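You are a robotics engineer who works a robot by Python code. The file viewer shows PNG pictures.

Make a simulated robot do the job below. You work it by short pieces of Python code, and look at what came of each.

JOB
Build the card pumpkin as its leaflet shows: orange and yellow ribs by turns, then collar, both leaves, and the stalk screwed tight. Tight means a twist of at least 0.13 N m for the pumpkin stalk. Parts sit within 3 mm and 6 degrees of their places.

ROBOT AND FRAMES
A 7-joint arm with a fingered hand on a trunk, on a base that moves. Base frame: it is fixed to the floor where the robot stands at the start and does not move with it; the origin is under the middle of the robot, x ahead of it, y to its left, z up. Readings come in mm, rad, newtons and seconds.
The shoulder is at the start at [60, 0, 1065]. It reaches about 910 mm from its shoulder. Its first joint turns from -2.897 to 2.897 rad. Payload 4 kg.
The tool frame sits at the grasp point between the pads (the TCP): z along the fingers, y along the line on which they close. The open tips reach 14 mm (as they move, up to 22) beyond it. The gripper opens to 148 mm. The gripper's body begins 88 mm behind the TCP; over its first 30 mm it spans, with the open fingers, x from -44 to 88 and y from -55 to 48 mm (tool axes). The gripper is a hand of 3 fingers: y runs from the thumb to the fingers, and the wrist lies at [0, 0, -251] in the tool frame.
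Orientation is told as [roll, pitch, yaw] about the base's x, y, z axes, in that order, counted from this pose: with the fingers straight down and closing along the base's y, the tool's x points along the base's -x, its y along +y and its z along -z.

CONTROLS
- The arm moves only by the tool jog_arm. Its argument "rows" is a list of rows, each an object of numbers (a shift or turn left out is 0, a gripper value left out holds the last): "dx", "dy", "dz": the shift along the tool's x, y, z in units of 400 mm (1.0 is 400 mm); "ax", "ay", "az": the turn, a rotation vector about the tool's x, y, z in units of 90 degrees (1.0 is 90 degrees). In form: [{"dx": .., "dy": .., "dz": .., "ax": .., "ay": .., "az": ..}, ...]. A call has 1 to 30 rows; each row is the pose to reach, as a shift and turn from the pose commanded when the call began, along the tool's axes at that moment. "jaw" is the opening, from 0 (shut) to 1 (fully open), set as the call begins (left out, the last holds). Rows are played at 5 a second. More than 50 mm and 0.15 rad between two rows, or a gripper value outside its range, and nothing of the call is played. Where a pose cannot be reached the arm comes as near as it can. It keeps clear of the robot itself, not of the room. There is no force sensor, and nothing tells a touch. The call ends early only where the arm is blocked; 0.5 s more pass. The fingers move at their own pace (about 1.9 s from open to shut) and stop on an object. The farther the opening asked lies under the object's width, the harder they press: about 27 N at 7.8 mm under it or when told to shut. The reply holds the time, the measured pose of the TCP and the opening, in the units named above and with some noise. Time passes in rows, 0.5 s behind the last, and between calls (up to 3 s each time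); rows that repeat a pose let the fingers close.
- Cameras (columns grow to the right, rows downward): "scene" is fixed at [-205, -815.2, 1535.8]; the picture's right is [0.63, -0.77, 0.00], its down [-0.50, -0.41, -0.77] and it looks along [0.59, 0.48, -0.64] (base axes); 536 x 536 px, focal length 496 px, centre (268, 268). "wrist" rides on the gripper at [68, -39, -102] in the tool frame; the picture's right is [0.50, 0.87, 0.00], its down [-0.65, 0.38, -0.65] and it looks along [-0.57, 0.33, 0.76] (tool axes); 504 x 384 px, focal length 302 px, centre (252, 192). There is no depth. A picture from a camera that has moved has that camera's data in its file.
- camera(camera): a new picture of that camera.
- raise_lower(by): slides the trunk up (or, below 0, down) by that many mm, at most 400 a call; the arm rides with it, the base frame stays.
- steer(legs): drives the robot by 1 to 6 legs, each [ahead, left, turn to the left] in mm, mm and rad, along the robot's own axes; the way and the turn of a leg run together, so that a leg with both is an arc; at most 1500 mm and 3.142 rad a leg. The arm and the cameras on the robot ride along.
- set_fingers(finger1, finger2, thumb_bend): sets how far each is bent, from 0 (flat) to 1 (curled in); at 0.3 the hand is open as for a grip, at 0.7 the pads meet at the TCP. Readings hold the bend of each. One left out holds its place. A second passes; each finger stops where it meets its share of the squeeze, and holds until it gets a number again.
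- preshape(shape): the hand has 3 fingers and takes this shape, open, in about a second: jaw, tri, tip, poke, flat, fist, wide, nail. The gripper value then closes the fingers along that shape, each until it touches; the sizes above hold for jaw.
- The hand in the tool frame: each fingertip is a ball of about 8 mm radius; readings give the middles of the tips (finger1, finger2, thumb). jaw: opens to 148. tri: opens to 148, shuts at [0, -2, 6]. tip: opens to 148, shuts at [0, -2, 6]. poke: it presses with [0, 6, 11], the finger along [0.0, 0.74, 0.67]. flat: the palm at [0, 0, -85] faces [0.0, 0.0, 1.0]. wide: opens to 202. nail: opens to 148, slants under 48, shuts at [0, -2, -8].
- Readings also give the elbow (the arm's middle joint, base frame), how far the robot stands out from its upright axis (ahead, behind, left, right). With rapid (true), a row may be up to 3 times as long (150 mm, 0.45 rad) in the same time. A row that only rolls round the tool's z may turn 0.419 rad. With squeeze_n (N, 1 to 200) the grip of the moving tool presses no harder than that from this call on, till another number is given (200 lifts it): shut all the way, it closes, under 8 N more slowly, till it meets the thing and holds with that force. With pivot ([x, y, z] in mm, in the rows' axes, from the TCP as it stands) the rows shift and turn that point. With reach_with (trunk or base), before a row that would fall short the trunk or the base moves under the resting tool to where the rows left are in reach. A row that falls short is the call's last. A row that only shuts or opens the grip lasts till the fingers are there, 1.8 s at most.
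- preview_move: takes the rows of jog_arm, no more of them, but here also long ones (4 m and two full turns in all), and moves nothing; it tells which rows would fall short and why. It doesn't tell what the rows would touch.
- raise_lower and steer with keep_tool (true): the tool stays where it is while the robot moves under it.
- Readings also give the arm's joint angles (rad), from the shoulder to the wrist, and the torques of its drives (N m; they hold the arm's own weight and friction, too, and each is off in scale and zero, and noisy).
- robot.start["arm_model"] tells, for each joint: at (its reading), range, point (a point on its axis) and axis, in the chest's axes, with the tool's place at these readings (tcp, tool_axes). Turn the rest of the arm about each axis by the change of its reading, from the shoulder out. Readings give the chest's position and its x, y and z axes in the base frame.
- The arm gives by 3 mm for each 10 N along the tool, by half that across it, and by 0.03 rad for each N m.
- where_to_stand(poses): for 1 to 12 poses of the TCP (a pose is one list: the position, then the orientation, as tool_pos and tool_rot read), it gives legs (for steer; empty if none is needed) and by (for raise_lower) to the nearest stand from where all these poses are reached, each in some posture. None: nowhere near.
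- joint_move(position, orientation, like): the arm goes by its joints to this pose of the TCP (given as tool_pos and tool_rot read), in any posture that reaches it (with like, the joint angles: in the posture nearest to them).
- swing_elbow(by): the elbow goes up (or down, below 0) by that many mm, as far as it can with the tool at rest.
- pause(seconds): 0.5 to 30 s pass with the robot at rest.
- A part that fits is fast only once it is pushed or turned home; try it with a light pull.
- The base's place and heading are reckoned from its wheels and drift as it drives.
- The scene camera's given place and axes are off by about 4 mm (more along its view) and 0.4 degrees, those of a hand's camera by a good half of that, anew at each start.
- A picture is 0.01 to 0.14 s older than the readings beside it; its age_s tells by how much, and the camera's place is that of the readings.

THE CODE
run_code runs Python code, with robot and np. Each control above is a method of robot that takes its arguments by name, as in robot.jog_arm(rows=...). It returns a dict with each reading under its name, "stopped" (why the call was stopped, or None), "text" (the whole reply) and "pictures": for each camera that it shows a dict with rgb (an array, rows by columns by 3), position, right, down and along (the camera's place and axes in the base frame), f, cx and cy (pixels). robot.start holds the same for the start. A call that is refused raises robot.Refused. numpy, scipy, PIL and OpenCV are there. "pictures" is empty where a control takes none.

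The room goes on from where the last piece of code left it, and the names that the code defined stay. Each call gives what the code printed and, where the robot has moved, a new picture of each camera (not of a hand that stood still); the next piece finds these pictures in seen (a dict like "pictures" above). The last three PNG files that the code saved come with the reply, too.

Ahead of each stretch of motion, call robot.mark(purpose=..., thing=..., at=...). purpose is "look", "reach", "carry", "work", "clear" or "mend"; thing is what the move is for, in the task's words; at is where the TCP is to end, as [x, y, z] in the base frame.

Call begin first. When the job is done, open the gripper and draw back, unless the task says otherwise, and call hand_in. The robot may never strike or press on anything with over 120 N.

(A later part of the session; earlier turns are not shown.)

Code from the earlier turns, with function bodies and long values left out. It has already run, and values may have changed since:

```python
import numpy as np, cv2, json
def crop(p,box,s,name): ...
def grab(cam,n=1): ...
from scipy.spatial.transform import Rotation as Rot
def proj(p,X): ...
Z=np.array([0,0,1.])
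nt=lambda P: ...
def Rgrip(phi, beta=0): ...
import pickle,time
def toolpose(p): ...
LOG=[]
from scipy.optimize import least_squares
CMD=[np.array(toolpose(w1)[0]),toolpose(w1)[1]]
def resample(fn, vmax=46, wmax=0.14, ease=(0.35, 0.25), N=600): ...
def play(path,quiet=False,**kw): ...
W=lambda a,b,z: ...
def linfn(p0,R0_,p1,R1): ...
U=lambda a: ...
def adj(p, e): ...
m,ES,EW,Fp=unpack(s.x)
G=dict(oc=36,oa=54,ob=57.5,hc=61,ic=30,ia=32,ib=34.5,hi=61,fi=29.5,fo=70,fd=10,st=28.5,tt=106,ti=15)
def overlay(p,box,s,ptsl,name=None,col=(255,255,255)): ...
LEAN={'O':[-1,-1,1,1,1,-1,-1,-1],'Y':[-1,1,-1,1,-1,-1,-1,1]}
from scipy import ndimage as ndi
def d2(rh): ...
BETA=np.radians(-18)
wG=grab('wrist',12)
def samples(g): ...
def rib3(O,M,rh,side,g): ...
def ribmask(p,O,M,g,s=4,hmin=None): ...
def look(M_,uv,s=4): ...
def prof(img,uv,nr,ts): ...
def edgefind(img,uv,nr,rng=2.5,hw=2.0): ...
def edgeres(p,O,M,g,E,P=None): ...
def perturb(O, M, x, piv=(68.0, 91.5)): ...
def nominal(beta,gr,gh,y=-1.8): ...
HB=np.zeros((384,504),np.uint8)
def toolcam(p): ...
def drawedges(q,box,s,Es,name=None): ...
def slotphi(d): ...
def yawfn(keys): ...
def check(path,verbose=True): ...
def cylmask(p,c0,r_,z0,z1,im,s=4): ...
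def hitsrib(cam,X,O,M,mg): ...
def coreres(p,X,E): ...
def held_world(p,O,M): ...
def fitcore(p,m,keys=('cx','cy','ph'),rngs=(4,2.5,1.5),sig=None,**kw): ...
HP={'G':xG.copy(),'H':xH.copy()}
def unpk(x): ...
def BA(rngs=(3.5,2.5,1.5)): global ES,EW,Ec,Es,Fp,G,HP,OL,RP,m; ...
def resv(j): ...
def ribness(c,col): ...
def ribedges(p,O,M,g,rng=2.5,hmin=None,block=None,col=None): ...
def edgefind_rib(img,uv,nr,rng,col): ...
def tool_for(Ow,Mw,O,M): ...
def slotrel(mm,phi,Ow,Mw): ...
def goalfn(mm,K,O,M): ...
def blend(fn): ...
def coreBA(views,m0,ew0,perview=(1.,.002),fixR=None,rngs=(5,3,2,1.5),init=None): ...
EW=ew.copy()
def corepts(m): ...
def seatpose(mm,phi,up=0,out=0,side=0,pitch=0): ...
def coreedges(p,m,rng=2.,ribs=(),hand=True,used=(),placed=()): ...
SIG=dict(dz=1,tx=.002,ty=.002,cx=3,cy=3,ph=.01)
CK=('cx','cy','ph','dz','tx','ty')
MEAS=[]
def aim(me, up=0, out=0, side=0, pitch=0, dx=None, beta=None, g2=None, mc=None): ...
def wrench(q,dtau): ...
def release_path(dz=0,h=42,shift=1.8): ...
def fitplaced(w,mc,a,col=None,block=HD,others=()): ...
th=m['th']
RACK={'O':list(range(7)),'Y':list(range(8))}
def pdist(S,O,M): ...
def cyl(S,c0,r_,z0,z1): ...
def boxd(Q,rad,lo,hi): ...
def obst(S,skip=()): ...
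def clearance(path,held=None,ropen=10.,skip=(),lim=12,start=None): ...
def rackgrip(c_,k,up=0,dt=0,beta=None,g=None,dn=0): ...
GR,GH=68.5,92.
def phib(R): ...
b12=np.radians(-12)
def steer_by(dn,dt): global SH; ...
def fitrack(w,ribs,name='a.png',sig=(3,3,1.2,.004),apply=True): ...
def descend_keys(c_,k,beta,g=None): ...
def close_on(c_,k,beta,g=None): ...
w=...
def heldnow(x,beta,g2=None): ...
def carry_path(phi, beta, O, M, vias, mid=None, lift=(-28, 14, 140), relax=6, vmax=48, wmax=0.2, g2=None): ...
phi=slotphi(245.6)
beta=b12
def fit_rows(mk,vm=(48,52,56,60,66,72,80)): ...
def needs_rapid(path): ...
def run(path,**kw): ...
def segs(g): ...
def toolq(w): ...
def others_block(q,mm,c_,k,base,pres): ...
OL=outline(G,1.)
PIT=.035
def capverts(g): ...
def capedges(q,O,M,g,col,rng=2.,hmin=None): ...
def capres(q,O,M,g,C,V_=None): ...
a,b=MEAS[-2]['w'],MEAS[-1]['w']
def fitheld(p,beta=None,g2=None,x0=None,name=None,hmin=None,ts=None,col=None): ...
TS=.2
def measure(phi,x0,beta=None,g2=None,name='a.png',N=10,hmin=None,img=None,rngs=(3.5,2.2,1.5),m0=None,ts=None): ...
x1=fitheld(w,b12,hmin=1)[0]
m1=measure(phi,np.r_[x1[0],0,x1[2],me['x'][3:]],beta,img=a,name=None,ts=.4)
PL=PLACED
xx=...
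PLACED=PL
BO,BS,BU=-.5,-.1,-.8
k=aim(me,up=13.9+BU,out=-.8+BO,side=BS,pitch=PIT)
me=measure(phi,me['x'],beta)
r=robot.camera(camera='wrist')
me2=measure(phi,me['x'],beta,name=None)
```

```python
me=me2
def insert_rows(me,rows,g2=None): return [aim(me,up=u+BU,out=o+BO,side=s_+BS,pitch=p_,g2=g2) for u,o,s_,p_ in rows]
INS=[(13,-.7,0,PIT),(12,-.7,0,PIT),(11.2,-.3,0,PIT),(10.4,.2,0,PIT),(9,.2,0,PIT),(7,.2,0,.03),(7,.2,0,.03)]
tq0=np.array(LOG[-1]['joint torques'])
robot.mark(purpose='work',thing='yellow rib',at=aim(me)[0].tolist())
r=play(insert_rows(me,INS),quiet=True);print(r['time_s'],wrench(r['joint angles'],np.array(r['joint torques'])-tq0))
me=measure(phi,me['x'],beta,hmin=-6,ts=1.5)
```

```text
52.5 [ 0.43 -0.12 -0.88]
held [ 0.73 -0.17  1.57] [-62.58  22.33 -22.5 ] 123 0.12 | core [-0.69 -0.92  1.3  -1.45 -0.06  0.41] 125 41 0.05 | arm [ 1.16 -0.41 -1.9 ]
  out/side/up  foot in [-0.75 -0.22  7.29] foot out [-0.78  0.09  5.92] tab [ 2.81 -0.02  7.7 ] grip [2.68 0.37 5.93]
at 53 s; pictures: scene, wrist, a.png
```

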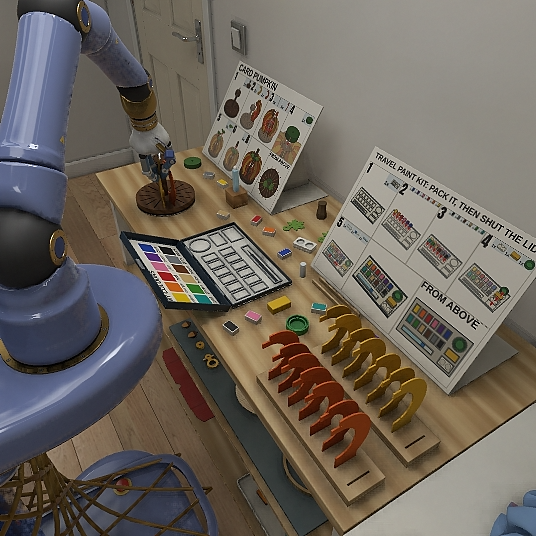

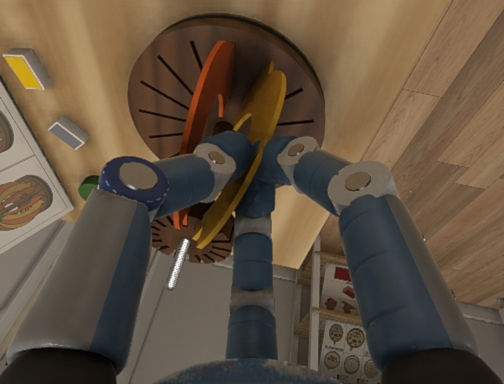

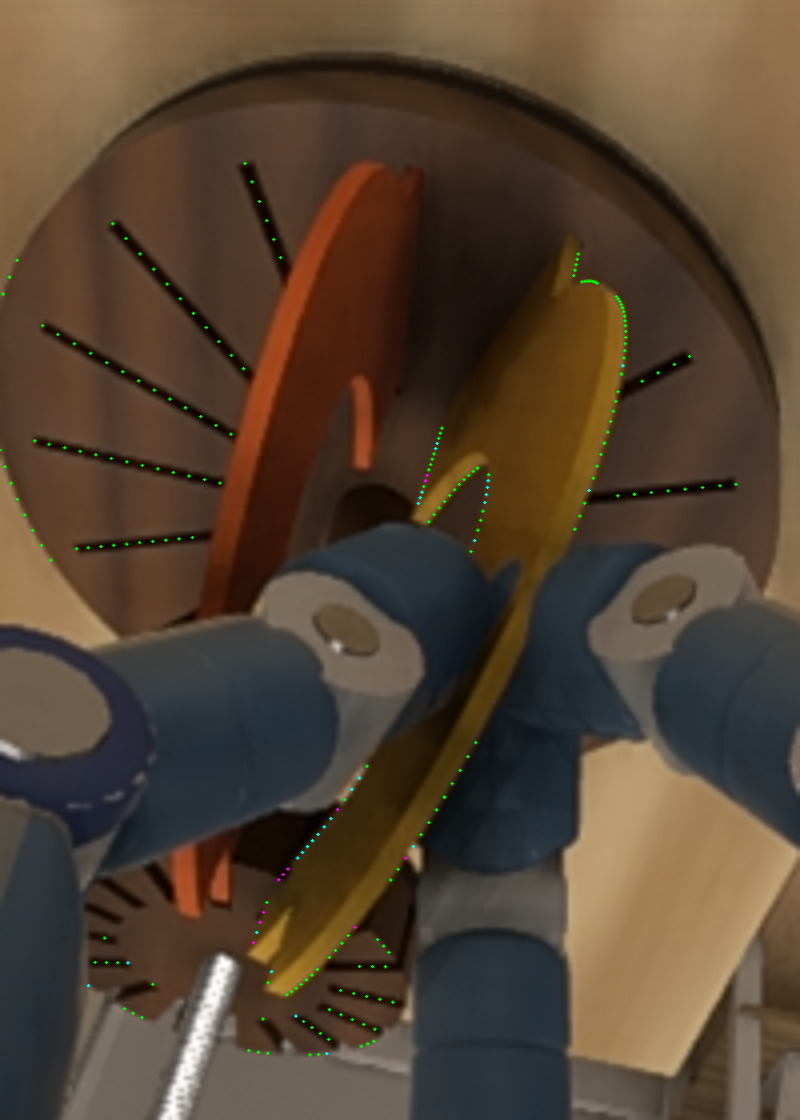

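```python
rel,E,rr=fitplaced(me['w'],me['mc'],PLACED[0],col='O',block=HB|cv2.dilate(ribmask(toolcam(me['w']),me['O'],me['M'],G,1),np.ones((7,7),np.uint8)));print('first rib',rel[[0,1,2,4]].ravel(),len(rr))
SEAT=[(4.5,0,0,.018),(2,0,0,.005),(.3,0,0,.002)]
r=play(insert_rows(me,SEAT),quiet=True);print(r['time_s'],wrench(r['joint angles'],np.array(r['joint torques'])-tq0))
me=measure(phi,me['x'],beta,hmin=1,N=6)
PLACED.append(phi)
def return_path(phi,beta0,c_,k,beta,vias=None,to='grip',step=np.zeros(3),vmax=48,wmax=.2,g=None,shift=1.8):
    p0,R=CMD[0].copy(),CMD[1].copy();y=R[:,1];zt=R[:,2];b=p0+y*shift
    pre=[(b,R),(b-zt*4,R),(b-zt*14,R),(b-zt*30,R)]
    a=b-zt*62;A=nt(a);yaw=phi-th
    hov=rackgrip(c_,k,58,.025*LEAN[c_][k]*110-2,beta,g)[0]-step;B=nt(hov)
    if vias is None: vias=[(W(.5*(A[0]+440),A[1]+.28*(B[1]-A[1]),1008),.68),(W(.3*440+.7*B[0],A[1]+.8*(B[1]-A[1]),1002),.13)]
    keys=[(pre[-1][0],phi,beta0),(a,phi-.04*yaw,beta0)]+[(p,th+f*yaw,beta+(beta0-beta)*f) for p,f in vias]+[(hov,th,beta)]
    fn=yawfn(keys);r0=Rot.from_matrix(fn(0)[1].T@R).as_rotvec()
    def gg(x):
        p,R_=fn(x);return p,R_@Rot.from_rotvec(r0*(1-x)**2).as_matrix()
    if to=='grip':
        post=[(p,Rgrip(th,beta)) for p,_,_ in descend_keys(c_,k,beta,g)];post=[post[0],linfn(*post[0],*post[1])(.65),linfn(*post[1],*post[2])(.45),post[2]]
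        return pre+resample(gg,vmax=vmax,wmax=wmax,ease=(.5,.5))+post
    return pre+resample(gg,vmax=vmax,wmax=wmax,ease=(.5,.3))
b18=np.radians(-18)
path=fit_rows(lambda **k:return_path(phi,beta,'O',6,b18,**k));print(len(path));clearance(path[:5],ropen=14.5,lim=8);clearance(path[5:],ropen=14.5,start=path[4]);check(path)
print([nt(p).round().tolist() for p,_ in path])
```

```text
first rib [ 0.07  0.6  -1.23  0.07  0.4  -1.34  0.35  0.7  -1.19  0.34  0.44 -1.33] 90
53.3 [ 1.    0.14 -2.01]
held [ 0.74 -0.2   1.49] [-56.62  23.96 -22.89] 116 0.11 | core [-0.8  -0.41  0.26 -0.44 -0.21  1.52] 111 43 0.06 | arm [ 0.75  0.48 -0.33]
  out/side/up  foot in [-0.31 -0.09 -0.04] foot out [-0.31 -0.21 -0.07] tab [-0.25 -0.38 -0.03] grip [-0.25 -0.54 -0.07]
29
clearances {'hand-P268': (-0.4, 1), 'hand-P246': (-0.7, 3)}
clearances {'hand-O6': (-0.2, 24), 'hand-O5': (-3.0, 24)}
29 rows: every row is in reach | sim end [ 0.11  1.07 -0.98  1.49  0.63  1.21  0.41]
[[424.0, 248.0, 918.0], [424.0, 247.0, 922.0], [422.0, 246.0, 932.0], [420.0, 244.0, 948.0], [418.0, 241.0, 972.0], [414.0, 226.0, 987.0], [415.0, 190.0, 996.0], [419.0, 145.0, 1001.0], [423.0, 96.0, 1005.0], [426.0, 49.0, 1007.0], [428.0, 6.0, 1008.0], [429.0, -32.0, 1008.0], [429.0, -68.0, 1008.0], [429.0, -104.0, 1008.0], [429.0, -139.0, 1007.0], [429.0, -175.0, 1007.0], [428.0, -211.0, 1006.0], [427.0, -248.0, 1006.0], [426.0, -288.0, 1005.0], [425.0, -329.0, 1004.0], [424.0, -375.0, 1003.0], [422.0, -427.0, 1000.0], [419.0, -482.0, 991.0], [417.0, -535.0, 979.0], [415.0, -562.0, 973.0], [415.0, -562.0, 942.0], [415.0, -562.0, 931.0], [415.0, -563.0, 920.0], [415.0, -563.0, 915.0]]
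at 53 s; pictures: scene, wrist, a.png
```

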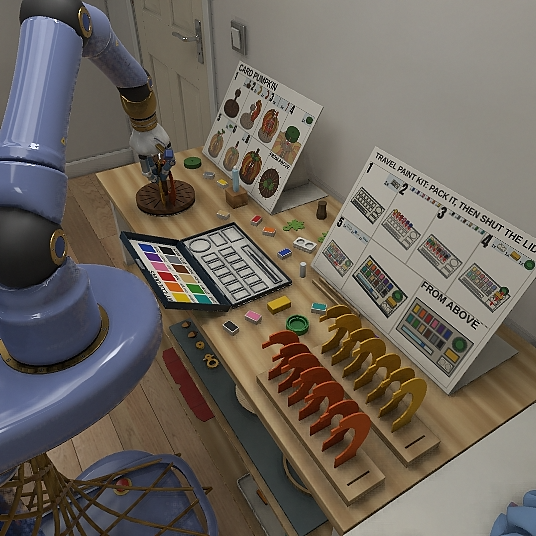

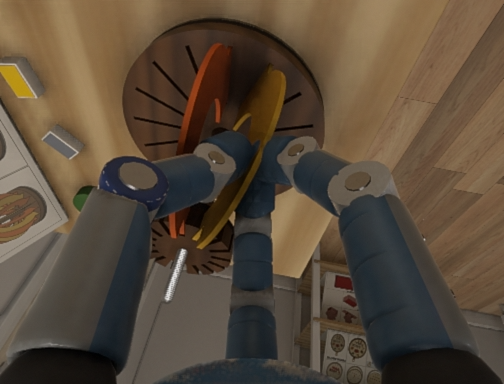

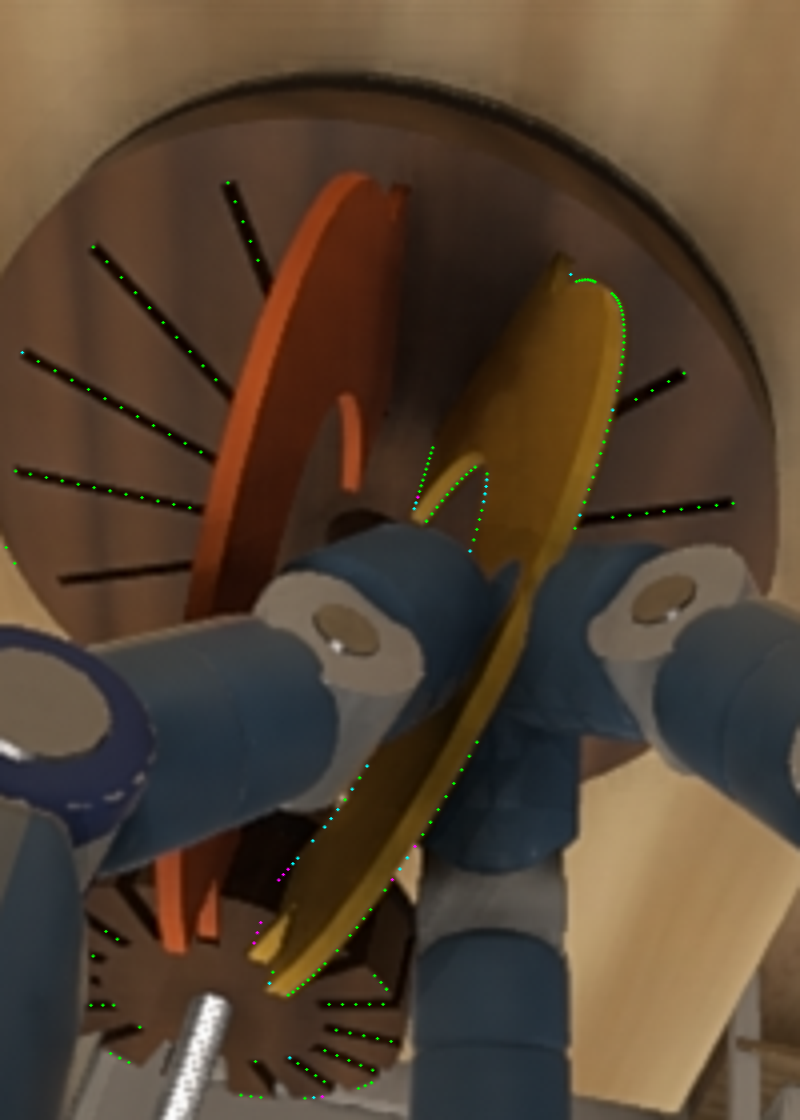

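```python
def return_path(phi,beta0,c_,k,beta,vias=None,step=np.zeros(3),vmax=48,wmax=.2,g=None,shift=1.6,back=62):
    p0,R=CMD[0].copy(),CMD[1].copy();y=-np.cross(Z,U(np.array(phi)));zt=R[:,2]-y*(R[:,2]@y);zt/=np.linalg.norm(zt);b=p0+y*shift
    pre=[(b-zt*1,R),(b-zt*7,R),(b-zt*18,R),(b-zt*35,R)]
    a=b-zt*back;A=nt(a);yaw=phi-th
    hov=rackgrip(c_,k,55,.025*LEAN[c_][k]*110-2,beta,g)[0]-step;B=nt(hov)
    if vias is None: vias=[(W(.5*(A[0]+440),A[1]+.28*(B[1]-A[1]),1008),.68),(W(.3*440+.7*B[0],A[1]+.8*(B[1]-A[1]),1002),.15)]
    keys=[(pre[-1][0],phi,beta0),(a,phi-.04*yaw,beta0)]+[(v[0],th+v[1]*yaw,beta+(beta0-beta)*v[1]+np.radians(v[2] if len(v)>2 else 0)) for v in vias]+[(hov,th,beta)]
    fn=yawfn(keys);r0=Rot.from_matrix(fn(0)[1].T@R).as_rotvec()
    def gg(x):
        p,R_=fn(x);return p,R_@Rot.from_rotvec(r0*(1-x)**2).as_matrix()
    return pre+resample(gg,vmax=vmax,wmax=wmax,ease=(.5,.25))
def go_back(phi,beta0,c_,k,beta,dry=False,**kw):
    path=fit_rows(lambda **q:return_path(phi,beta0,c_,k,beta,**kw,**q));cl=clearance(path,ropen=14.5,lim=10)
    bad=[a for a,b in cl.items() if b[0]<(-1.5 if b[1]<=3 else 3 if b[1]<=5 else 8)]
    if not check(path,False) or bad or dry: print('NOT RUN',bad,len(path));return None
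    robot.mark(purpose='reach',thing=('orange' if c_=='O' else 'yellow')+' rib',at=rackgrip(c_,k,beta=beta)[0].tolist())
    r=run(path,jaw=13/148);print('at the rack',r['time_s'],r['joint angles']);return r
def near_ribs(c_,k):
    L=[(c_,j) for j in RACK[c_] if k-3<=j<=k+1]
    if c_=='Y': L+=[('O',j) for j in RACK['O'] if k-3<=j<=k+1]
    return L
def see_rack(c_,k,sig=(2,2,1.,.003),gain=1.):
    w=grab('wrist',6);old={q:m[q] for q in('nO','nY','t0','zr')};x=fitrack(w,near_ribs(c_,k),name='c.png',sig=sig)
    e_=nt(toolpose(w)[0]-CMD[0]);d=(x[:3]-e_)*gain;print('in command space',x[:3]-e_)
    m.update(nO=old['nO']+d[0],nY=old['nY']+d[0],t0=old['t0']+d[1],zr=old['zr']+d[2]*.5)
    return x[:3]-e_
def pick(c_,k,beta,g=None):
    path=resample(blend(yawfn([(CMD[0],th,beta)]+descend_keys(c_,k,beta,g))),vmax=20,ease=(.5,.25));clearance(path,ropen=17,lim=3)
    assert check(path,False)
    r=run(path,jaw=18/148);r=close_on(c_,k,beta,g)
    for j in (k-1,k+1):
        if j in RACK[c_]: LEAN[c_][j]=1.2 if j<k else -1.2
    w=grab('wrist',8);x,O,M,E,rr=fitheld(w,beta,g,name='b.png',hmin=1,col=c_);print('held',x[:3],x[3:]*1e3,len(rr),round(np.median(np.abs(rr)),2));return x
if go_back(phi,beta,'O',6,b18):
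    d=see_rack('O',6)
    if np.abs(d).max()<4: xh=pick('O',6,b18)
```

```text
clearances {'hand-P268': (-0.4, 1), 'hand-P246': (-0.1, 1)}
at the rack 59.8 [0.091, 0.984, -1.03, 1.468, 0.565, 1.307, 0.426]
rack shift n,t,z [-0.86  0.5  -0.76] turn 2.9 leans {('O', 3): 32.0, ('O', 4): 32.0, ('O', 5): -30.0, ('O', 6): 31.0} [57, 92, 76, 111]
in command space [ 1.41 -0.9   0.76]
clearances {'hand-O5': (-4.9, 5), 'hand-O6': (2.3, 5)}
closed 1.9 [[5.2, 4.0, 5.0], [-5.8, 5.1, 5.4], [-0.1, -7.7, 5.4]] 62.7
held [-0.88  0.01  0.79] [ -5.04 -10.33   7.75] 130 0.11
at 63 s; pictures: scene, wrist, c.png, b.png
```

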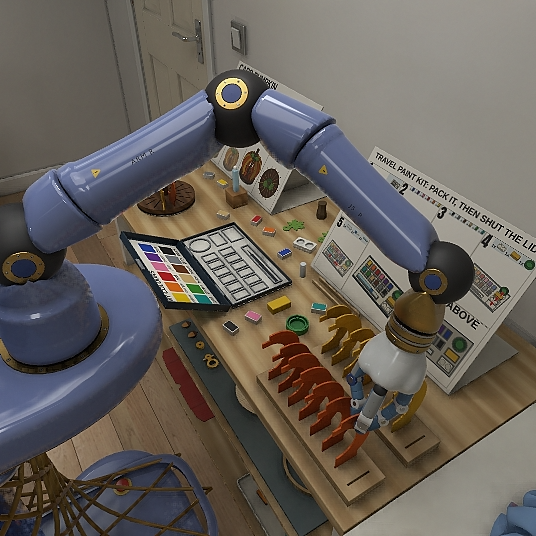

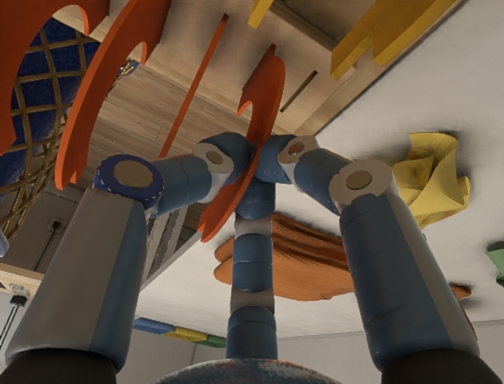

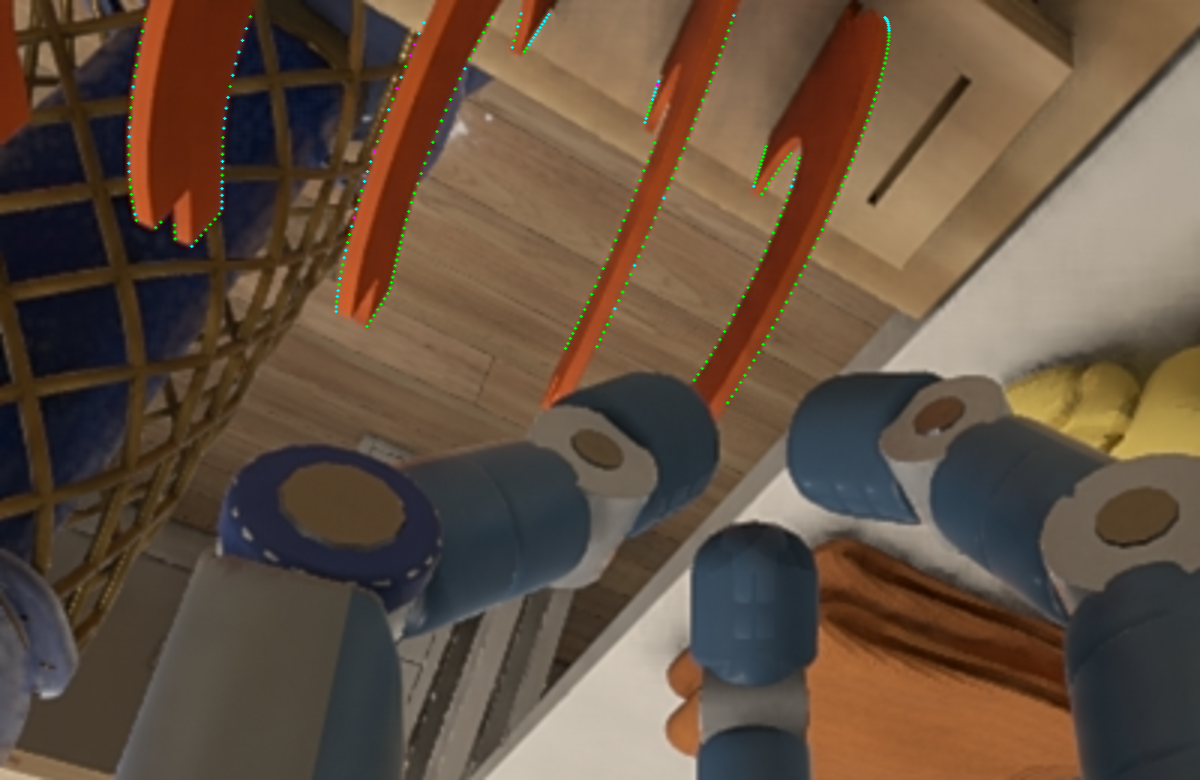

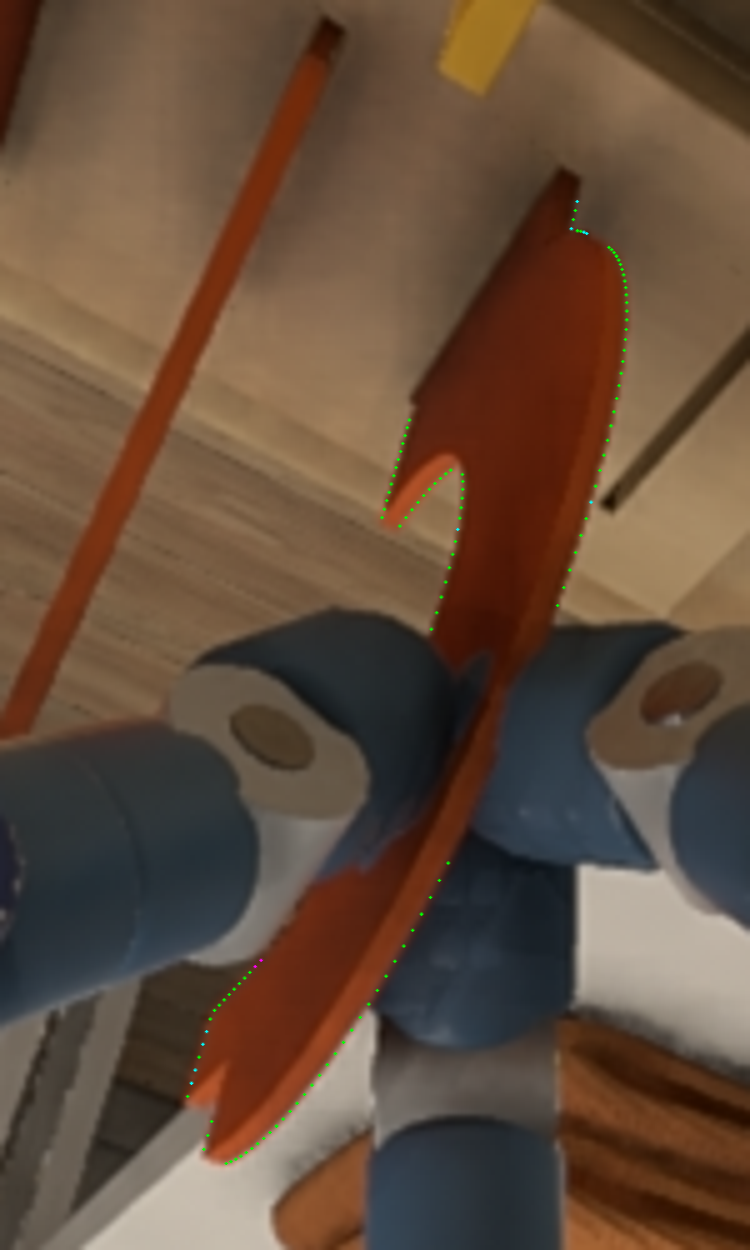

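```python
def carry_path(phi,beta,O,M,vias,mid=None,lift=(-28,4,148),relax=6,vmax=48,wmax=.2,g2=None):
    p0,R0_=CMD[0].copy(),CMD[1].copy();rl=np.radians(relax)
    pre=[(p0+Z*5,R0_),(p0+Z*14,R0_),(p0+Z*29,R0_)]
    On,Mn=nominal(beta,*(g2 or (GR,GH)));K=[]
    for v in vias:
        p,R=tool_for(*seatpose(m,phi+v[0],*v[1:4]),On,Mn);K.append((p,phi+v[0],beta+np.radians(v[4] if len(v)>4 else 0)))
    a=p0+W(*lift);b=K[0][0];yaw=K[0][1]-th;A,B=nt(a),nt(b)
    mid=mid or [(W(min(A[0],440)+max(0,420-A[0]),A[1]+.3*(B[1]-A[1]),A[2]+4),.3),(W(.5*(450+B[0]),A[1]+.72*(B[1]-A[1]),max(A[2]-22,B[2])),.74)]
    keys=[(pre[-1][0],th,beta),(p0+W(lift[0]*.3,0,85),th,beta+rl*.6),(a,th+.03*yaw,beta+rl)]+[(v[0],th+v[1]*yaw,beta+rl*(1-v[1])+(K[0][2]-beta)*v[1]+np.radians(v[2] if len(v)>2 else 0)) for v in mid]+K
    fn=yawfn(keys);pe,Re=tool_for(*seatpose(m,phi+vias[-1][0],*vias[-1][1:4],pitch=PIT),O,M);pn,Rn=fn(1);ps,Rs=fn(0)
    d1,r1=pe-pn,Rot.from_matrix(Rn.T@Re).as_rotvec();r0=Rot.from_matrix(Rs.T@R0_).as_rotvec()
    def g(x):
        p,R=fn(x);k=x**2;return p+d1*k,R@Rot.from_rotvec(r1*k+r0*(1-x)**2).as_matrix()
    return pre+resample(g,vmax=vmax,wmax=wmax,ease=(.6,.17))
def carry(c_,d,beta,xh,vias=None,dry=False,g2=None,creep=-.035,**kw):
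    global me,phi
    phi=slotphi(d);xp=xh+np.array([0,.3,0,creep,0,-.008]);O,M=heldnow(xp,beta,g2)
    vias=vias or [(-.1,66,75,0),(0,34,25,0),(0,19,-.5,0)]
    path=fit_rows(lambda **k:carry_path(phi,beta,O,M,vias,g2=g2,**kw,**k));cl=clearance(path,(O,M));N=len(path)
    bad=[a for a,b in cl.items() if b[1]>3 and b[0]<(4.5 if b[1]>=N-4 else 8)]
    if not check(path,dry) or bad or dry: print('NOT RUN',bad,N);return None
    robot.mark(purpose='carry',thing=('orange' if c_=='O' else 'yellow')+' rib',at=tool_for(*seatpose(m,phi),O,M)[0].tolist())
    r=run(path);print('at the core',r['time_s'],r['joint angles'])
    me=measure(phi,xp,beta,g2,rngs=(6,4,2.2,1.5),ts=.45);return me
def lineup(beta,g2=None,up=14.):
    global me
    k=aim(me,up=up+BU,out=-.8+BO,side=BS,pitch=PIT,g2=g2);big=np.linalg.norm(k[0]-CMD[0])>3
    r=play(([linfn(*CMD,*k)(.6)] if big else [])+[k,k],quiet=True);me=measure(me['phi'],me['x'],beta,g2)
    return me['rel'][:3,1]-BS
beta=b18
if carry('O',223,beta,xh): err=lineup(beta);print(err)
```

```text
clearances {'hand-O5': (5.8, 1), 'rib-P246': (8.8, 29), 'rib-disc': (5.6, 30), 'rib-hub': (8.0, 30), 'hand-P246': (10.7, 30)}
at the core 69.3 [-1.173, 0.696, -0.19, 1.658, -0.03, 0.468, -1.253]
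held [-0.01  0.58  0.9 ] [ -0.62  14.27 110.58] 144 0.12 | core [-0.35 -1.77 -1.48 -0.24  0.46 -0.02] 51 1 0.04 | arm [ 1.36 -0.76 -0.96]
  out/side/up  foot in [-3.19 -0.39 20.48] foot out [-3.46  3.91 18.43] tab [ 2.67 -5.69 20.96] grip [ 2.15  0.   18.31]
held [-0.03  0.54  1.06] [  2.59  10.88 113.78] 143 0.2 | core [-1.06 -2.35  1.64  0.68  0.15  0.76] 61 13 0.06 | arm [ 0.76 -1.12  0.27]
  out/side/up  foot in [-1.81  0.01 15.23] foot out [-1.84  0.24 13.69] tab [ 2.24 -0.5  15.69] grip [ 2.09 -0.2  13.68]
[ 0.11  0.34 -0.4 ]
at 70 s; pictures: scene, wrist, a.png
```

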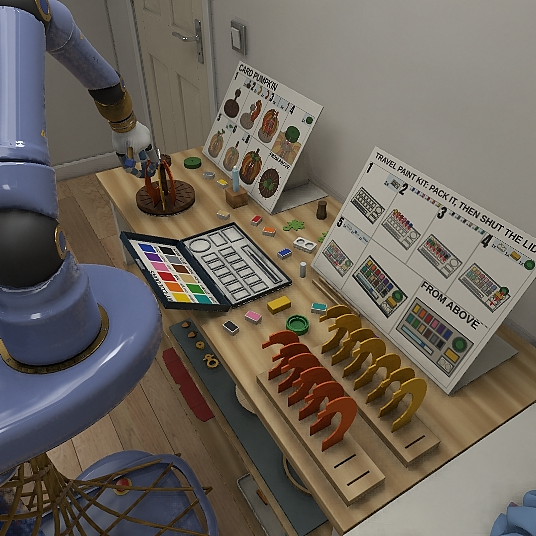

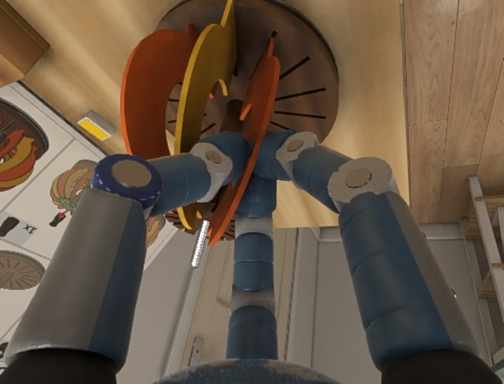

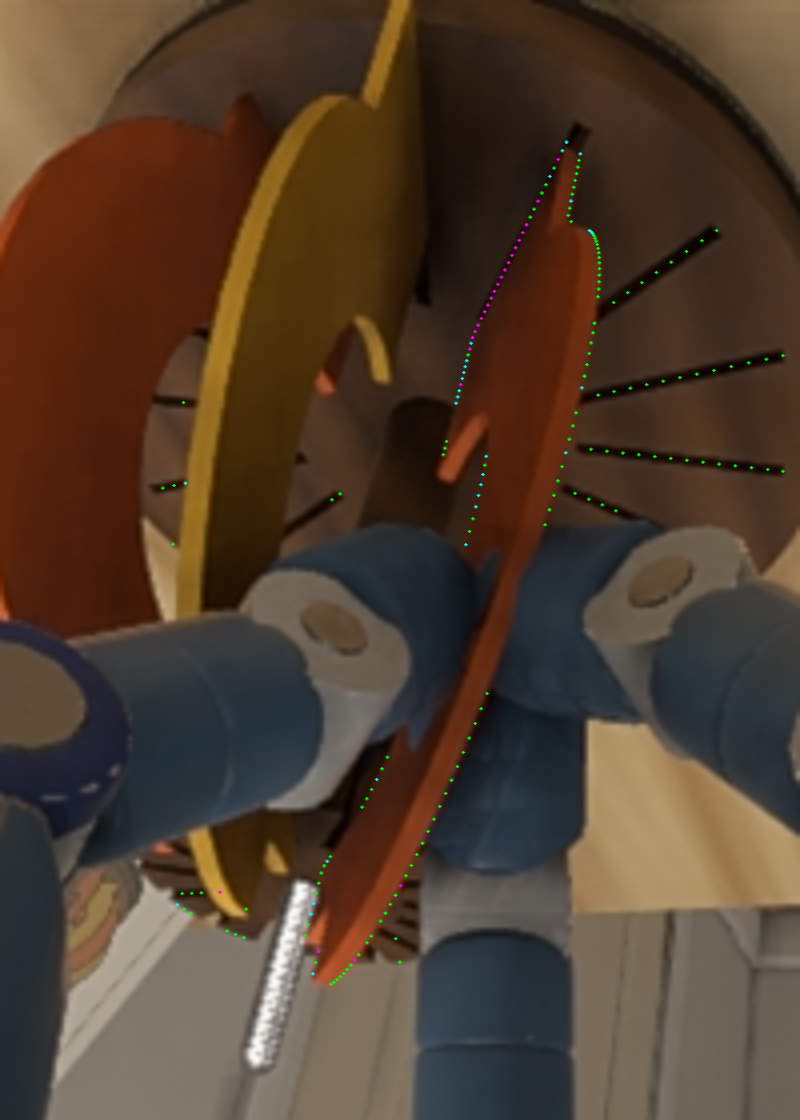

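```python
import inspect
def coreedges(p,m,rng=2.,ribs=(),hand=True,used=(),placed=()):
    X,T,K,I=corepts(m);uv=proj(p,X);tt=proj(p,X+T*.1)-uv;ln=np.linalg.norm(tt,axis=1);tt/=ln[:,None];nr=np.c_[tt[:,1],-tt[:,0]]
    h,w=p['rgb'].shape[:2];c0=np.array([m['cx'],m['cy'],m['dz']]);ok=(uv[:,0]>5)&(uv[:,0]<w-5)&(uv[:,1]>5)&(uv[:,1]<h-5)&(K!=7)
    mk=np.zeros((h*4,w*4),np.uint8);cylmask(p,c0,m['rrod']+1.5,m['zh'],m['zr2']+2,mk);ok&=look(mk,uv)==0
    cylmask(p,c0,m['rp']+3,m['zd'],m['zh'],mk);cylmask(p,c0,m['rho']+2.5,m['zh']-m['hh']-4,m['zh']+2,mk)
    ok&=(look(mk,uv)==0)|np.isin(K,(2,3,4,5))
    rad=X-c0;rad[:,2]=0;rad/=np.linalg.norm(rad,axis=1)[:,None]+1e-9;vw=p['position']-X;vh=vw.copy();vh[:,2]=0;fc=(rad*vh).sum(1)/np.linalg.norm(vh,axis=1)
    ok&=(K!=3)|(fc>.55);ok&=(K!=2)|(fc>-.85);ok&=(K!=6)|(fc<-.15)|(fc>.45);ok&=(K!=5)|(np.abs(fc)>.3);ok&=(K!=4)|(np.abs(fc)>.6)
    ok&=~np.isin(I,used)|(K==5)
    blk=cv2.dilate(HB,np.ones((5,5),np.uint8)) if hand is True else (np.zeros((h,w),np.uint8) if hand is False else hand.copy())
    for O,M in ribs: blk|=cv2.dilate(ribmask(p,O,M,G,1),cv2.getStructuringElement(cv2.MORPH_ELLIPSE,(7,7)))
    ok&=look(blk,uv,1)==0
    for O,M in placed:
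        for du in (0,3.,-3.):
            j=np.where(ok)[0]
            d=p['along']+p['right']*(uv[j,:1]+du*nr[j,:1]-p['cx'])/p['f']+p['down']*(uv[j,1:]+du*nr[j,1:]-p['cy'])/p['f']
            ok[j]=~hitsrib(p['position'],p['position']+d*((X[j]-p['position'])@p['along'])[:,None],O,M,.3,1.0)
    i=np.where(ok)[0];off=np.full(len(i),np.nan);wt=np.ones(len(i));wid=np.full(len(i),np.nan)
    if len(i)==0: return dict(i=i,uv=uv[i],nr=nr[i],w=wt,K=K[i],I=I[i],wid=wid,fc=fc[i])
    st=np.isin(K[i],(1,4,5,6))
    if st.any():
        o,con,_,_=edgefind(p['rgb'],uv[i[st]],nr[i[st]],rng);off[st]=o;wt[st]=np.minimum(1,con/30)*np.where(K[i[st]]==6,.6,.5)
    ts=np.arange(-14,14.01,.25);pr=prof(p['rgb'],uv[i],nr[i],ts).sum(2)/3
    pw=np.abs(((proj(p,X[i]+np.cross(Z,rad[i])*m['sw']/2)-uv[i])*nr[i]).sum(1))
    for j in np.where(~st)[0]:
        sm=ndi.gaussian_filter1d(pr[j],2+pw[j]*2);c_=np.argmin(sm+1e3*(np.abs(ts)>rng));k=int((pw[j]+1.4)*4)
        if c_-k-2<0 or c_+k+3>len(ts): continue
        a=pr[j,c_-k-2:c_-k+1].mean();b=pr[j,c_+k:c_+k+3].mean();bg=np.linspace(a,b,2*k+1);d=1-pr[j,c_-k:c_+k+1]/bg
        if d.max()<.35 or abs(a-b)>.3*max(a,b): continue
        dd=np.maximum(d-.08,0);off[j]=(dd*ts[c_-k:c_+k+1]).sum()/dd.sum();wid[j]=d.sum()*.25/pw[j]*m['sw']/2/d.max();wt[j]=min(1,d.max()*bg.mean()/25)
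    g_=np.isfinite(off);i=i[g_]
    return dict(i=i,uv=uv[i]+nr[i]*off[g_,None],nr=nr[i],w=wt[g_],K=K[i],I=I[i],wid=wid[g_],fc=fc[i])
def hitsrib(cam,X,O,M,mg,far=1.02):
    d=X-cam;den=d@M[:,1];out=np.zeros(len(X),bool)
    for off in np.linspace(-1.2-mg,1.2+mg,7):
        s_=((O-cam)@M[:,1]+off)/den;q=cam+s_[:,None]*d-O;rh=np.c_[q@M[:,0],q@M[:,2]]
        out|=(s_>0)&(s_<far)&(d2(rh)<mg)
    return out
def colof(a): return 'O' if int(np.round((a-slotphi(268))/(np.pi/8)))%2==0 else 'Y'
def ribnudge(mm,a,v):
    O,M=seatpose(mm,a,up=-1.0+v[3],out=v[2]);return perturb(O,M,np.array([0,v[0],0,(v[0]-v[1])/100.,0,v[4]]),(50.,0.))
def fitcore2(w,m0,held=(),hand=True,rngs=(3.5,2.2,1.5),sig=None,placed=None):
    q=adj(w,EW);sg=np.array([{**SIG,**(sig or {})}[k] for k in CK]);x00=np.array([m0[k] for k in CK]);x=x00.copy();P=samples(G)[0];placed=PLACED if placed is None else placed
    used=[int(np.round((a-m0['ph'])/(np.pi/8)))%16 for a in placed];nv=np.zeros((len(placed),5));ns=np.array([.15,.15,.4,.4,.003])
    blk=(cv2.dilate(HB,np.ones((3,3),np.uint8)) if hand is True else hand.copy())
    for O,M in held: blk|=cv2.dilate(ribmask(q,O,M,G,1),np.ones((7,7),np.uint8))
    for rng in rngs:
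        mm={**m0,**dict(zip(CK,x))};PP=[ribnudge(mm,a,v) for a,v in zip(placed,nv)]
        Ec=coreedges(q,mm,rng,ribs=held,hand=hand,used=used,placed=PP);Er=[]
        cm=np.zeros((384*4,504*4),np.uint8);c0=np.array([mm['cx'],mm['cy'],mm['dz']]);cylmask(q,c0,30,mm['zh']-17,mm['zh']+1,cm);cylmask(q,c0,4,mm['zh'],mm['zr2']+2,cm);cm2=cm.copy();cylmask(q,c0,11,mm['zd'],mm['zh'],cm2)
        for j,a in enumerate(placed):
            if ((rib3(*PP[j],OL,np.zeros(len(OL)),G)-q['position'])@q['along']).min()<20: Er.append(None);continue
            E=ribedges(q,*PP[j],G,rng,hmin=2,block=blk,col=colof(a));X=rib3(*PP[j],P[E['i']],E['side'],G);ok=np.ones(len(X),bool)
            if len(X):
                ok&=(look(cm2,E['uv'])==0)|(P[E['i']][:,1]>110)|((X-c0)[:,:2]@(q['position']-c0)[:2]>0)&(P[E['i']][:,0]>33)
                dep=((X-q['position'])@q['along'])[:,None]
                for du in (-2.5,0,2.5):
                    u_=E['uv']+du*E['nr'];Y=q['position']+(q['along']+q['right']*(u_[:,:1]-252)/302+q['down']*(u_[:,1:]-192)/302)*dep
                    for i in range(len(placed)):
                        if i!=j: ok&=~hitsrib(q['position'],Y,*PP[i],.3,1.0 if colof(placed[i])!=colof(a) else 3)
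            E={k:v[ok] for k,v in E.items()};Er.append(E if ok.sum()>=8 else None)
        J=[j for j,E in enumerate(Er) if E is not None];J=sorted(J,key=lambda j:-len(Er[j]['i']))[:6];c_=1.5 if rng<3 else 6
        def f(v):
            mm={**m0,**dict(zip(CK,v[:6]))};vv=v[6:].reshape(-1,5)
            r=np.concatenate([coreres(q,corepts(mm)[0],Ec)*Ec['w']/.17]+[edgeres(q,*ribnudge(mm,placed[j],u),G,Er[j],P)*Er[j]['w']/.45 for j,u in zip(J,vv)])
            return np.r_[np.sign(r)*c_*np.sqrt(np.log1p((r/c_)**2)),(v[:6]-x00)/sg,(vv/ns).ravel()]
        s=least_squares(f,np.r_[x,nv[J].ravel()],x_scale=np.r_[1,1,.01,1,.005,.005,np.tile([1,1,1,1,.01],len(J))],max_nfev=12);x=s.x[:6];nv[J]=s.x[6:].reshape(-1,5)
    mm={**m0,**dict(zip(CK,x))};draw=[(Ec,coreres(q,corepts(mm)[0],Ec))]+[(Er[j],edgeres(q,*ribnudge(mm,placed[j],nv[j]),G,Er[j],P)) for j in J]
    return mm,draw,{round(np.degrees(placed[j]-th)%360):nv[j][:4].round(1).tolist() for j in J}
def fitheld(p,beta=None,g2=None,x0=None,name=None,hmin=None,ts=None,col=None,extra=None,rs=None):
    g2=g2 or (GR,GH);q=toolcam(p);O0,M0=nominal(BETA if beta is None else beta,*g2);x=np.zeros(6) if x0 is None else x0.copy();P=samples(G)[0];Vc=capverts(G)
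    xp=np.zeros(6) if ts is None else x0.copy();sg=np.array([2,2,2,.08,.04,.08]) if ts is None else np.array([ts,1,ts,.08,.04,.08])
    if rs: sg[3:]=rs
    for rng in ((7,5,3,2,1.5) if extra is None else (2,1.5)):
        O,M=perturb(O0,M0,x,g2);E=ribedges(q,O,M,G,rng,hmin=hmin,block=HB if extra is None else HB|extra,col=col)
        cc=col or ('O' if np.median(E['ci'][:,1]/E['ci'][:,0])<.56 else 'Y');C=capedges(q,O,M,G,cc,min(rng,3),hmin)
        wt=E['w']*np.where(E['uv'][:,1]>170,.6,1)
        def f2(x):
            O,M=perturb(O0,M0,x,g2);r=np.r_[edgeres(q,O,M,G,E,P)*wt/.3,capres(q,O,M,G,C,Vc)*C['w']/.35]
            c_=1.3 if rng<3 else 4;return np.r_[np.sign(r)*c_*np.sqrt(np.log1p((r/c_)**2)),(x-xp)/sg]
        s=least_squares(f2,x,x_scale=[1,1,1,.01,.01,.01]);x=s.x
        if extra is not None and ts is not None: pass
    O,M=perturb(O0,M0,x,g2);rr=edgeres(q,O,M,G,E,P)
    if name: drawedges(q,(160,10,310,260),5,[(E,rr)],name)
    return x,O,M,E,rr
def measure(phi,x0,beta=None,g2=None,name='a.png',N=10,hmin=None,img=None,rngs=(3.5,2.2,1.5),m0=None,ts=None,sig=None):
    w=img or grab('wrist',N);m0=m0 or m;col=colof(phi)
    x,O,M,E,rr=fitheld(w,beta,g2,x0=x0,hmin=hmin,ts=ts or TS,col=col)
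    mc,draw,nv=fitcore2(w,m0,[held_world(w,O,M)],rngs=rngs,sig=sig)
    ex_=np.zeros((384,504),np.uint8);q=adj(w,EW);e=U(np.array(phi+mc['ph']-m['ph']));c0=np.array([mc['cx'],mc['cy'],mc['zd']+mc['dz']])
    a,b=np.round(proj(q,np.array([c0+mc['ri']*e,c0+mc['ro']*e]))).astype(int);cv2.line(ex_,tuple(a.tolist()),tuple(b.tolist()),1,7)
    x,O,M,E,rr=fitheld(w,beta,g2,x0=np.r_[x0[0],x[1],x0[2],x[3:]],hmin=hmin,ts=ts or TS,col=col,extra=ex_);Ow,Mw=held_world(w,O,M)
    ph_=phi+mc['ph']-m['ph'];rel=slotrel(mc,ph_,Ow,Mw);tp,R=toolpose(w);Ec,rc=draw[0]
    out=dict(w=w,x=x,O=O,M=M,mc=mc,rel=rel,tp=tp,R=R,cmd=(CMD[0].copy(),CMD[1].copy()),time=LOG[-1]['time_s'],E=E,rr=rr,Ec=Ec,rc=rc,phi=phi,ph_=ph_,nv=nv)
    print('held',x[:3],x[3:]*1e3,len(rr),round(np.median(np.abs(rr)),2),'| core',np.array([mc[k]-m[k] for k in CK])*[1,1,1e3,1,1e3,1e3],len(rc),round(np.median(np.abs(rc)),2),'| arm',tp-CMD[0])
    print('  out/side/up  foot in',rel[0],'foot out',rel[1],'tab',rel[2],'grip',rel[4],nv)
    if name: drawedges(w,(110,0,350,280),4,[(E,rr)]+draw,name)
    MEAS.append(out);return out
def aim(me,up=0,out=0,side=0,pitch=0,dx=None,beta=None,g2=None,mc=None):
    g2=g2 or (GR,GH);O,M=me['O'],me['M']
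    if dx is not None: O,M=perturb(O,M,dx,g2)
    p,R=tool_for(*seatpose(mc or me['mc'],me['ph_'],up,out,side,pitch),O,M)
    return p+me['cmd'][0]-me['tp'],me['cmd'][1]@me['R'].T@R
t0_=time.time();ma,mb=MEAS[-2],MEAS[-1]
m1=measure(phi,np.r_[xh[0],ma['x'][1],xh[2],ma['x'][3:]],beta,img=ma['w'],name='b.png',ts=.45);me=measure(phi,m1['x'],beta,img=mb['w']);print(time.time()-t0_)
for q_ in (m1,me): print('near rim',q_['rc'][(q_['Ec']['K']==6)&(q_['Ec']['fc']>0)].round(1))
```

```text
held [0.08 0.62 0.89] [ -1.05  16.15 110.98] 125 0.11 | core [-0.44 -1.9  -1.41 -0.08  0.63 -1.02] 73 0.07 | arm [ 1.27 -0.91  4.01]
  out/side/up  foot in [-3.42 -0.47 20.4 ] foot out [-3.71  3.91 18.29] tab [ 2.62 -5.84 20.89] grip [ 2.08 -0.05 18.16] {268: [0.1, 0.1, 0.3, 0.3], 246: [0.3, 0.1, 1.0, -0.1]}
held [0.16 0.6  0.97] [ -1.24  19.07 115.27] 108 0.11 | core [-1.15 -2.4   1.36  0.78 -0.41  0.29] 83 0.08 | arm [ 0.76 -1.12  0.27]
  out/side/up  foot in [-2.57 -0.42 15.43] foot out [-2.61 -0.18 13.57] tab [ 2.3  -0.6  15.96] grip [ 2.11 -0.29 13.55] {268: [0.1, 0.1, 0.5, 0.6], 246: [0.1, -0.1, 0.1, 0.1]}
2.3249263763427734
near rim [ 0.3  0.3  0.1 -0.1  0.1  0.3  0.4  0.3  0.3  0.4  0.1 -0.   0.4]
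near rim [ 0.6  0.2  0.1  0.1  0.2  0.3  0.1  0.3  0.1  0.1 -0.2  0.3  0.6  0.  -0.   0.2  0. ]
at 70 s; pictures: b.png, a.png
```

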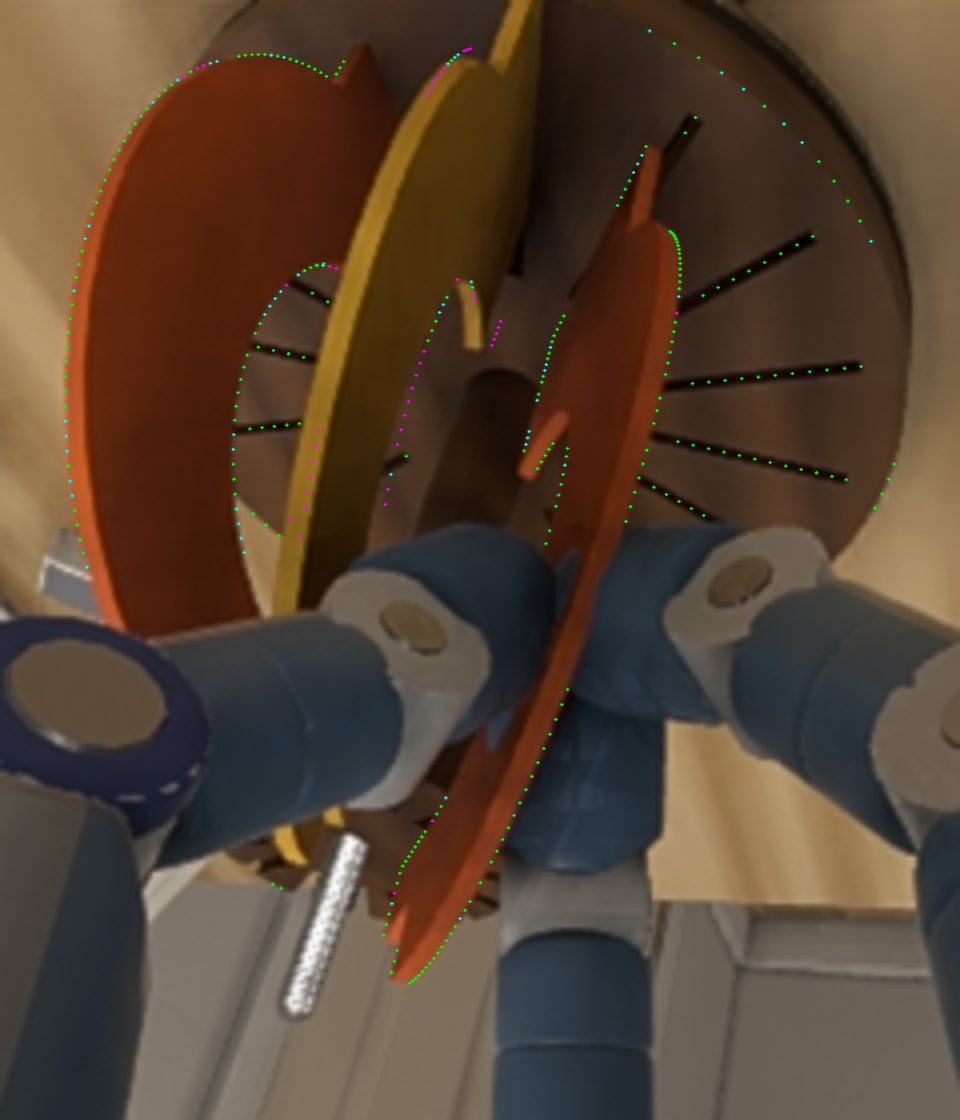

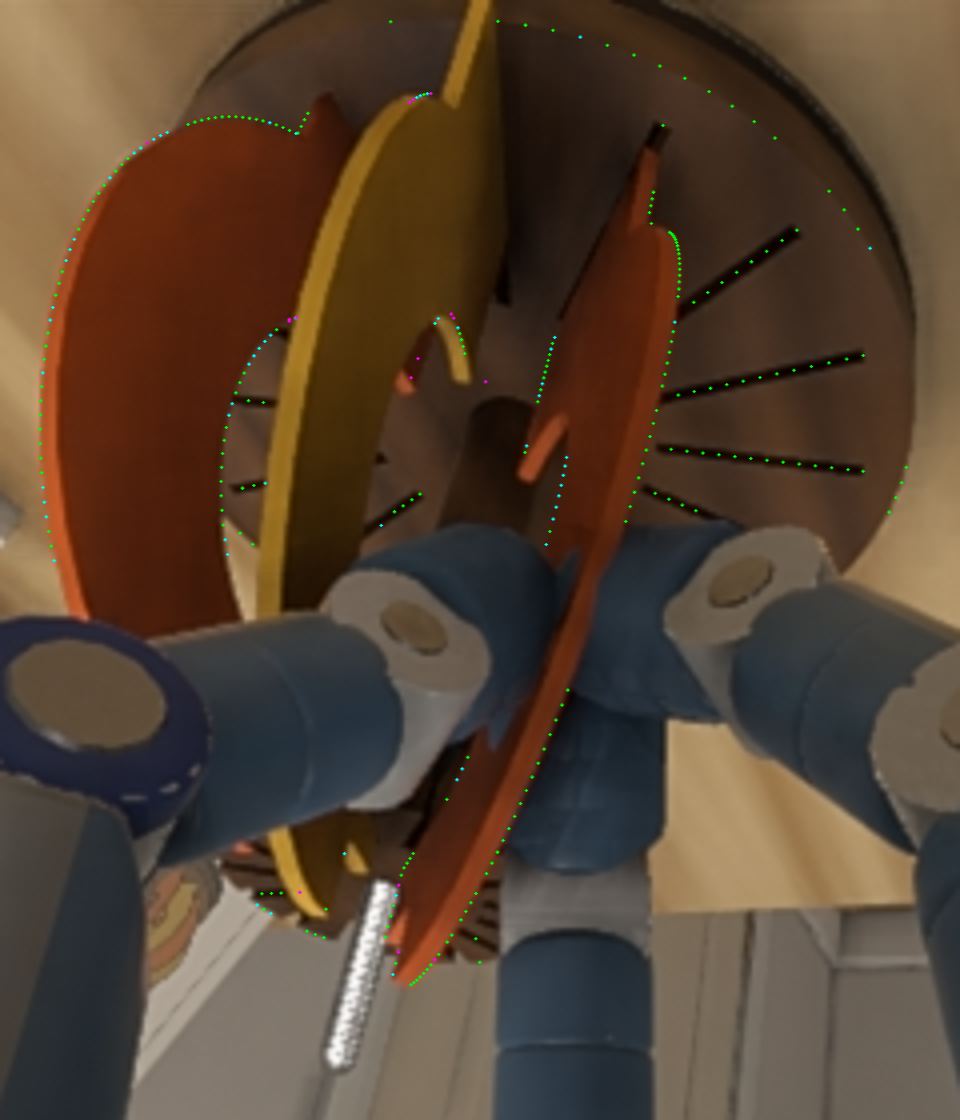

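```python
q=adj(me['w'],EW);a=PLACED[1];P=samples(G)[0]
blk=HB|cv2.dilate(ribmask(q,*held_world(me['w'],me['O'],me['M']),G,1),np.ones((7,7),np.uint8))
def freefit(views,a,x,col,hmin=None,rngs=(8,5,3,2,1.5),sg=(20,5,20,.1,.3,.1)):
    P=samples(G)[0]
    for rng in rngs:
        Es=[ribedges(adj(v['w'],EW),*perturb(*seatpose(v['mc'],a),x),G,rng,block=v['blk'],col=col,hmin=hmin) for v in views]
        s=least_squares(lambda x:np.r_[np.concatenate([edgeres(adj(v['w'],EW),*perturb(*seatpose(v['mc'],a),x),G,E,P)*E['w']/.3 for v,E in zip(views,Es)]),x/np.array(sg)],x,loss='cauchy',f_scale=2 if rng<3 else 8,x_scale=[1,1,1,.01,.01,.01]);x=s.x
    return x,Es,s.cost
for v in (m1,me): v['blk']=HB|cv2.dilate(ribmask(adj(v['w'],EW),*held_world(v['w'],v['O'],v['M']),G,1),np.ones((7,7),np.uint8))
best=None
for pit in (-.05,-.12,-.2):
    for up in (5,12,18):
        x,Es,cost=freefit([m1,me],a,np.array([0,0,up,0,pit,0.]),'Y');nn=sum(len(E['i']) for E in Es);print(pit,up,x*[1,1,1,1e3,1e3,1e3],nn,round(cost/nn,2))
        if best is None or nn-cost>best[0]: best=(nn-cost,x,Es)
xY=best[1];print(slotrel(me['mc'],a,*perturb(*seatpose(me['mc'],a),xY)))
overlay(q,(110,0,350,280),4,[rib3(*perturb(*seatpose(me['mc'],a),xY),OL[::2],-np.ones(len(OL[::2])),G),rib3(*seatpose(me['mc'],a),OL[::2],-np.ones(len(OL[::2])),G)],'a.png',[(0,255,0),(255,255,255)])
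scX=grab('scene',8);crop(scX,(115,130,215,230),10,'b.png')
```

```text
-0.05 5 [   0.9    -0.62   13.26    2.15 -124.12   -4.64] 223 0.52
-0.05 12 [   0.9    -0.61   13.19    2.31 -123.19   -4.47] 221 0.48
-0.05 18 [   0.8    -0.55   13.      2.19 -123.11   -4.28] 223 0.51
-0.12 5 [   0.84   -0.57   13.09    2.01 -123.45   -4.58] 223 0.51
-0.12 12 [   0.96   -0.63   13.29    2.14 -123.34   -5.09] 220 0.48
-0.12 18 [   0.96   -0.63   13.3     2.09 -123.52   -4.96] 220 0.48
-0.2 5 [   0.95   -0.63   13.3     2.1  -123.69   -5.09] 219 0.46
-0.2 12 [   0.83   -0.55   13.03    2.06 -123.02   -4.62] 221 0.49
-0.2 18 [   1.05   -0.68   13.48    2.17 -123.71   -5.22] 220 0.49
[[14.05 -0.24  9.32]
 [13.73 -0.46 14.39]
 [ 0.92 -0.36  6.75]
 [ 0.84 -0.42  8.09]
 [ 0.89 -0.63 13.36]]
at 70 s; pictures: a.png, b.png
```

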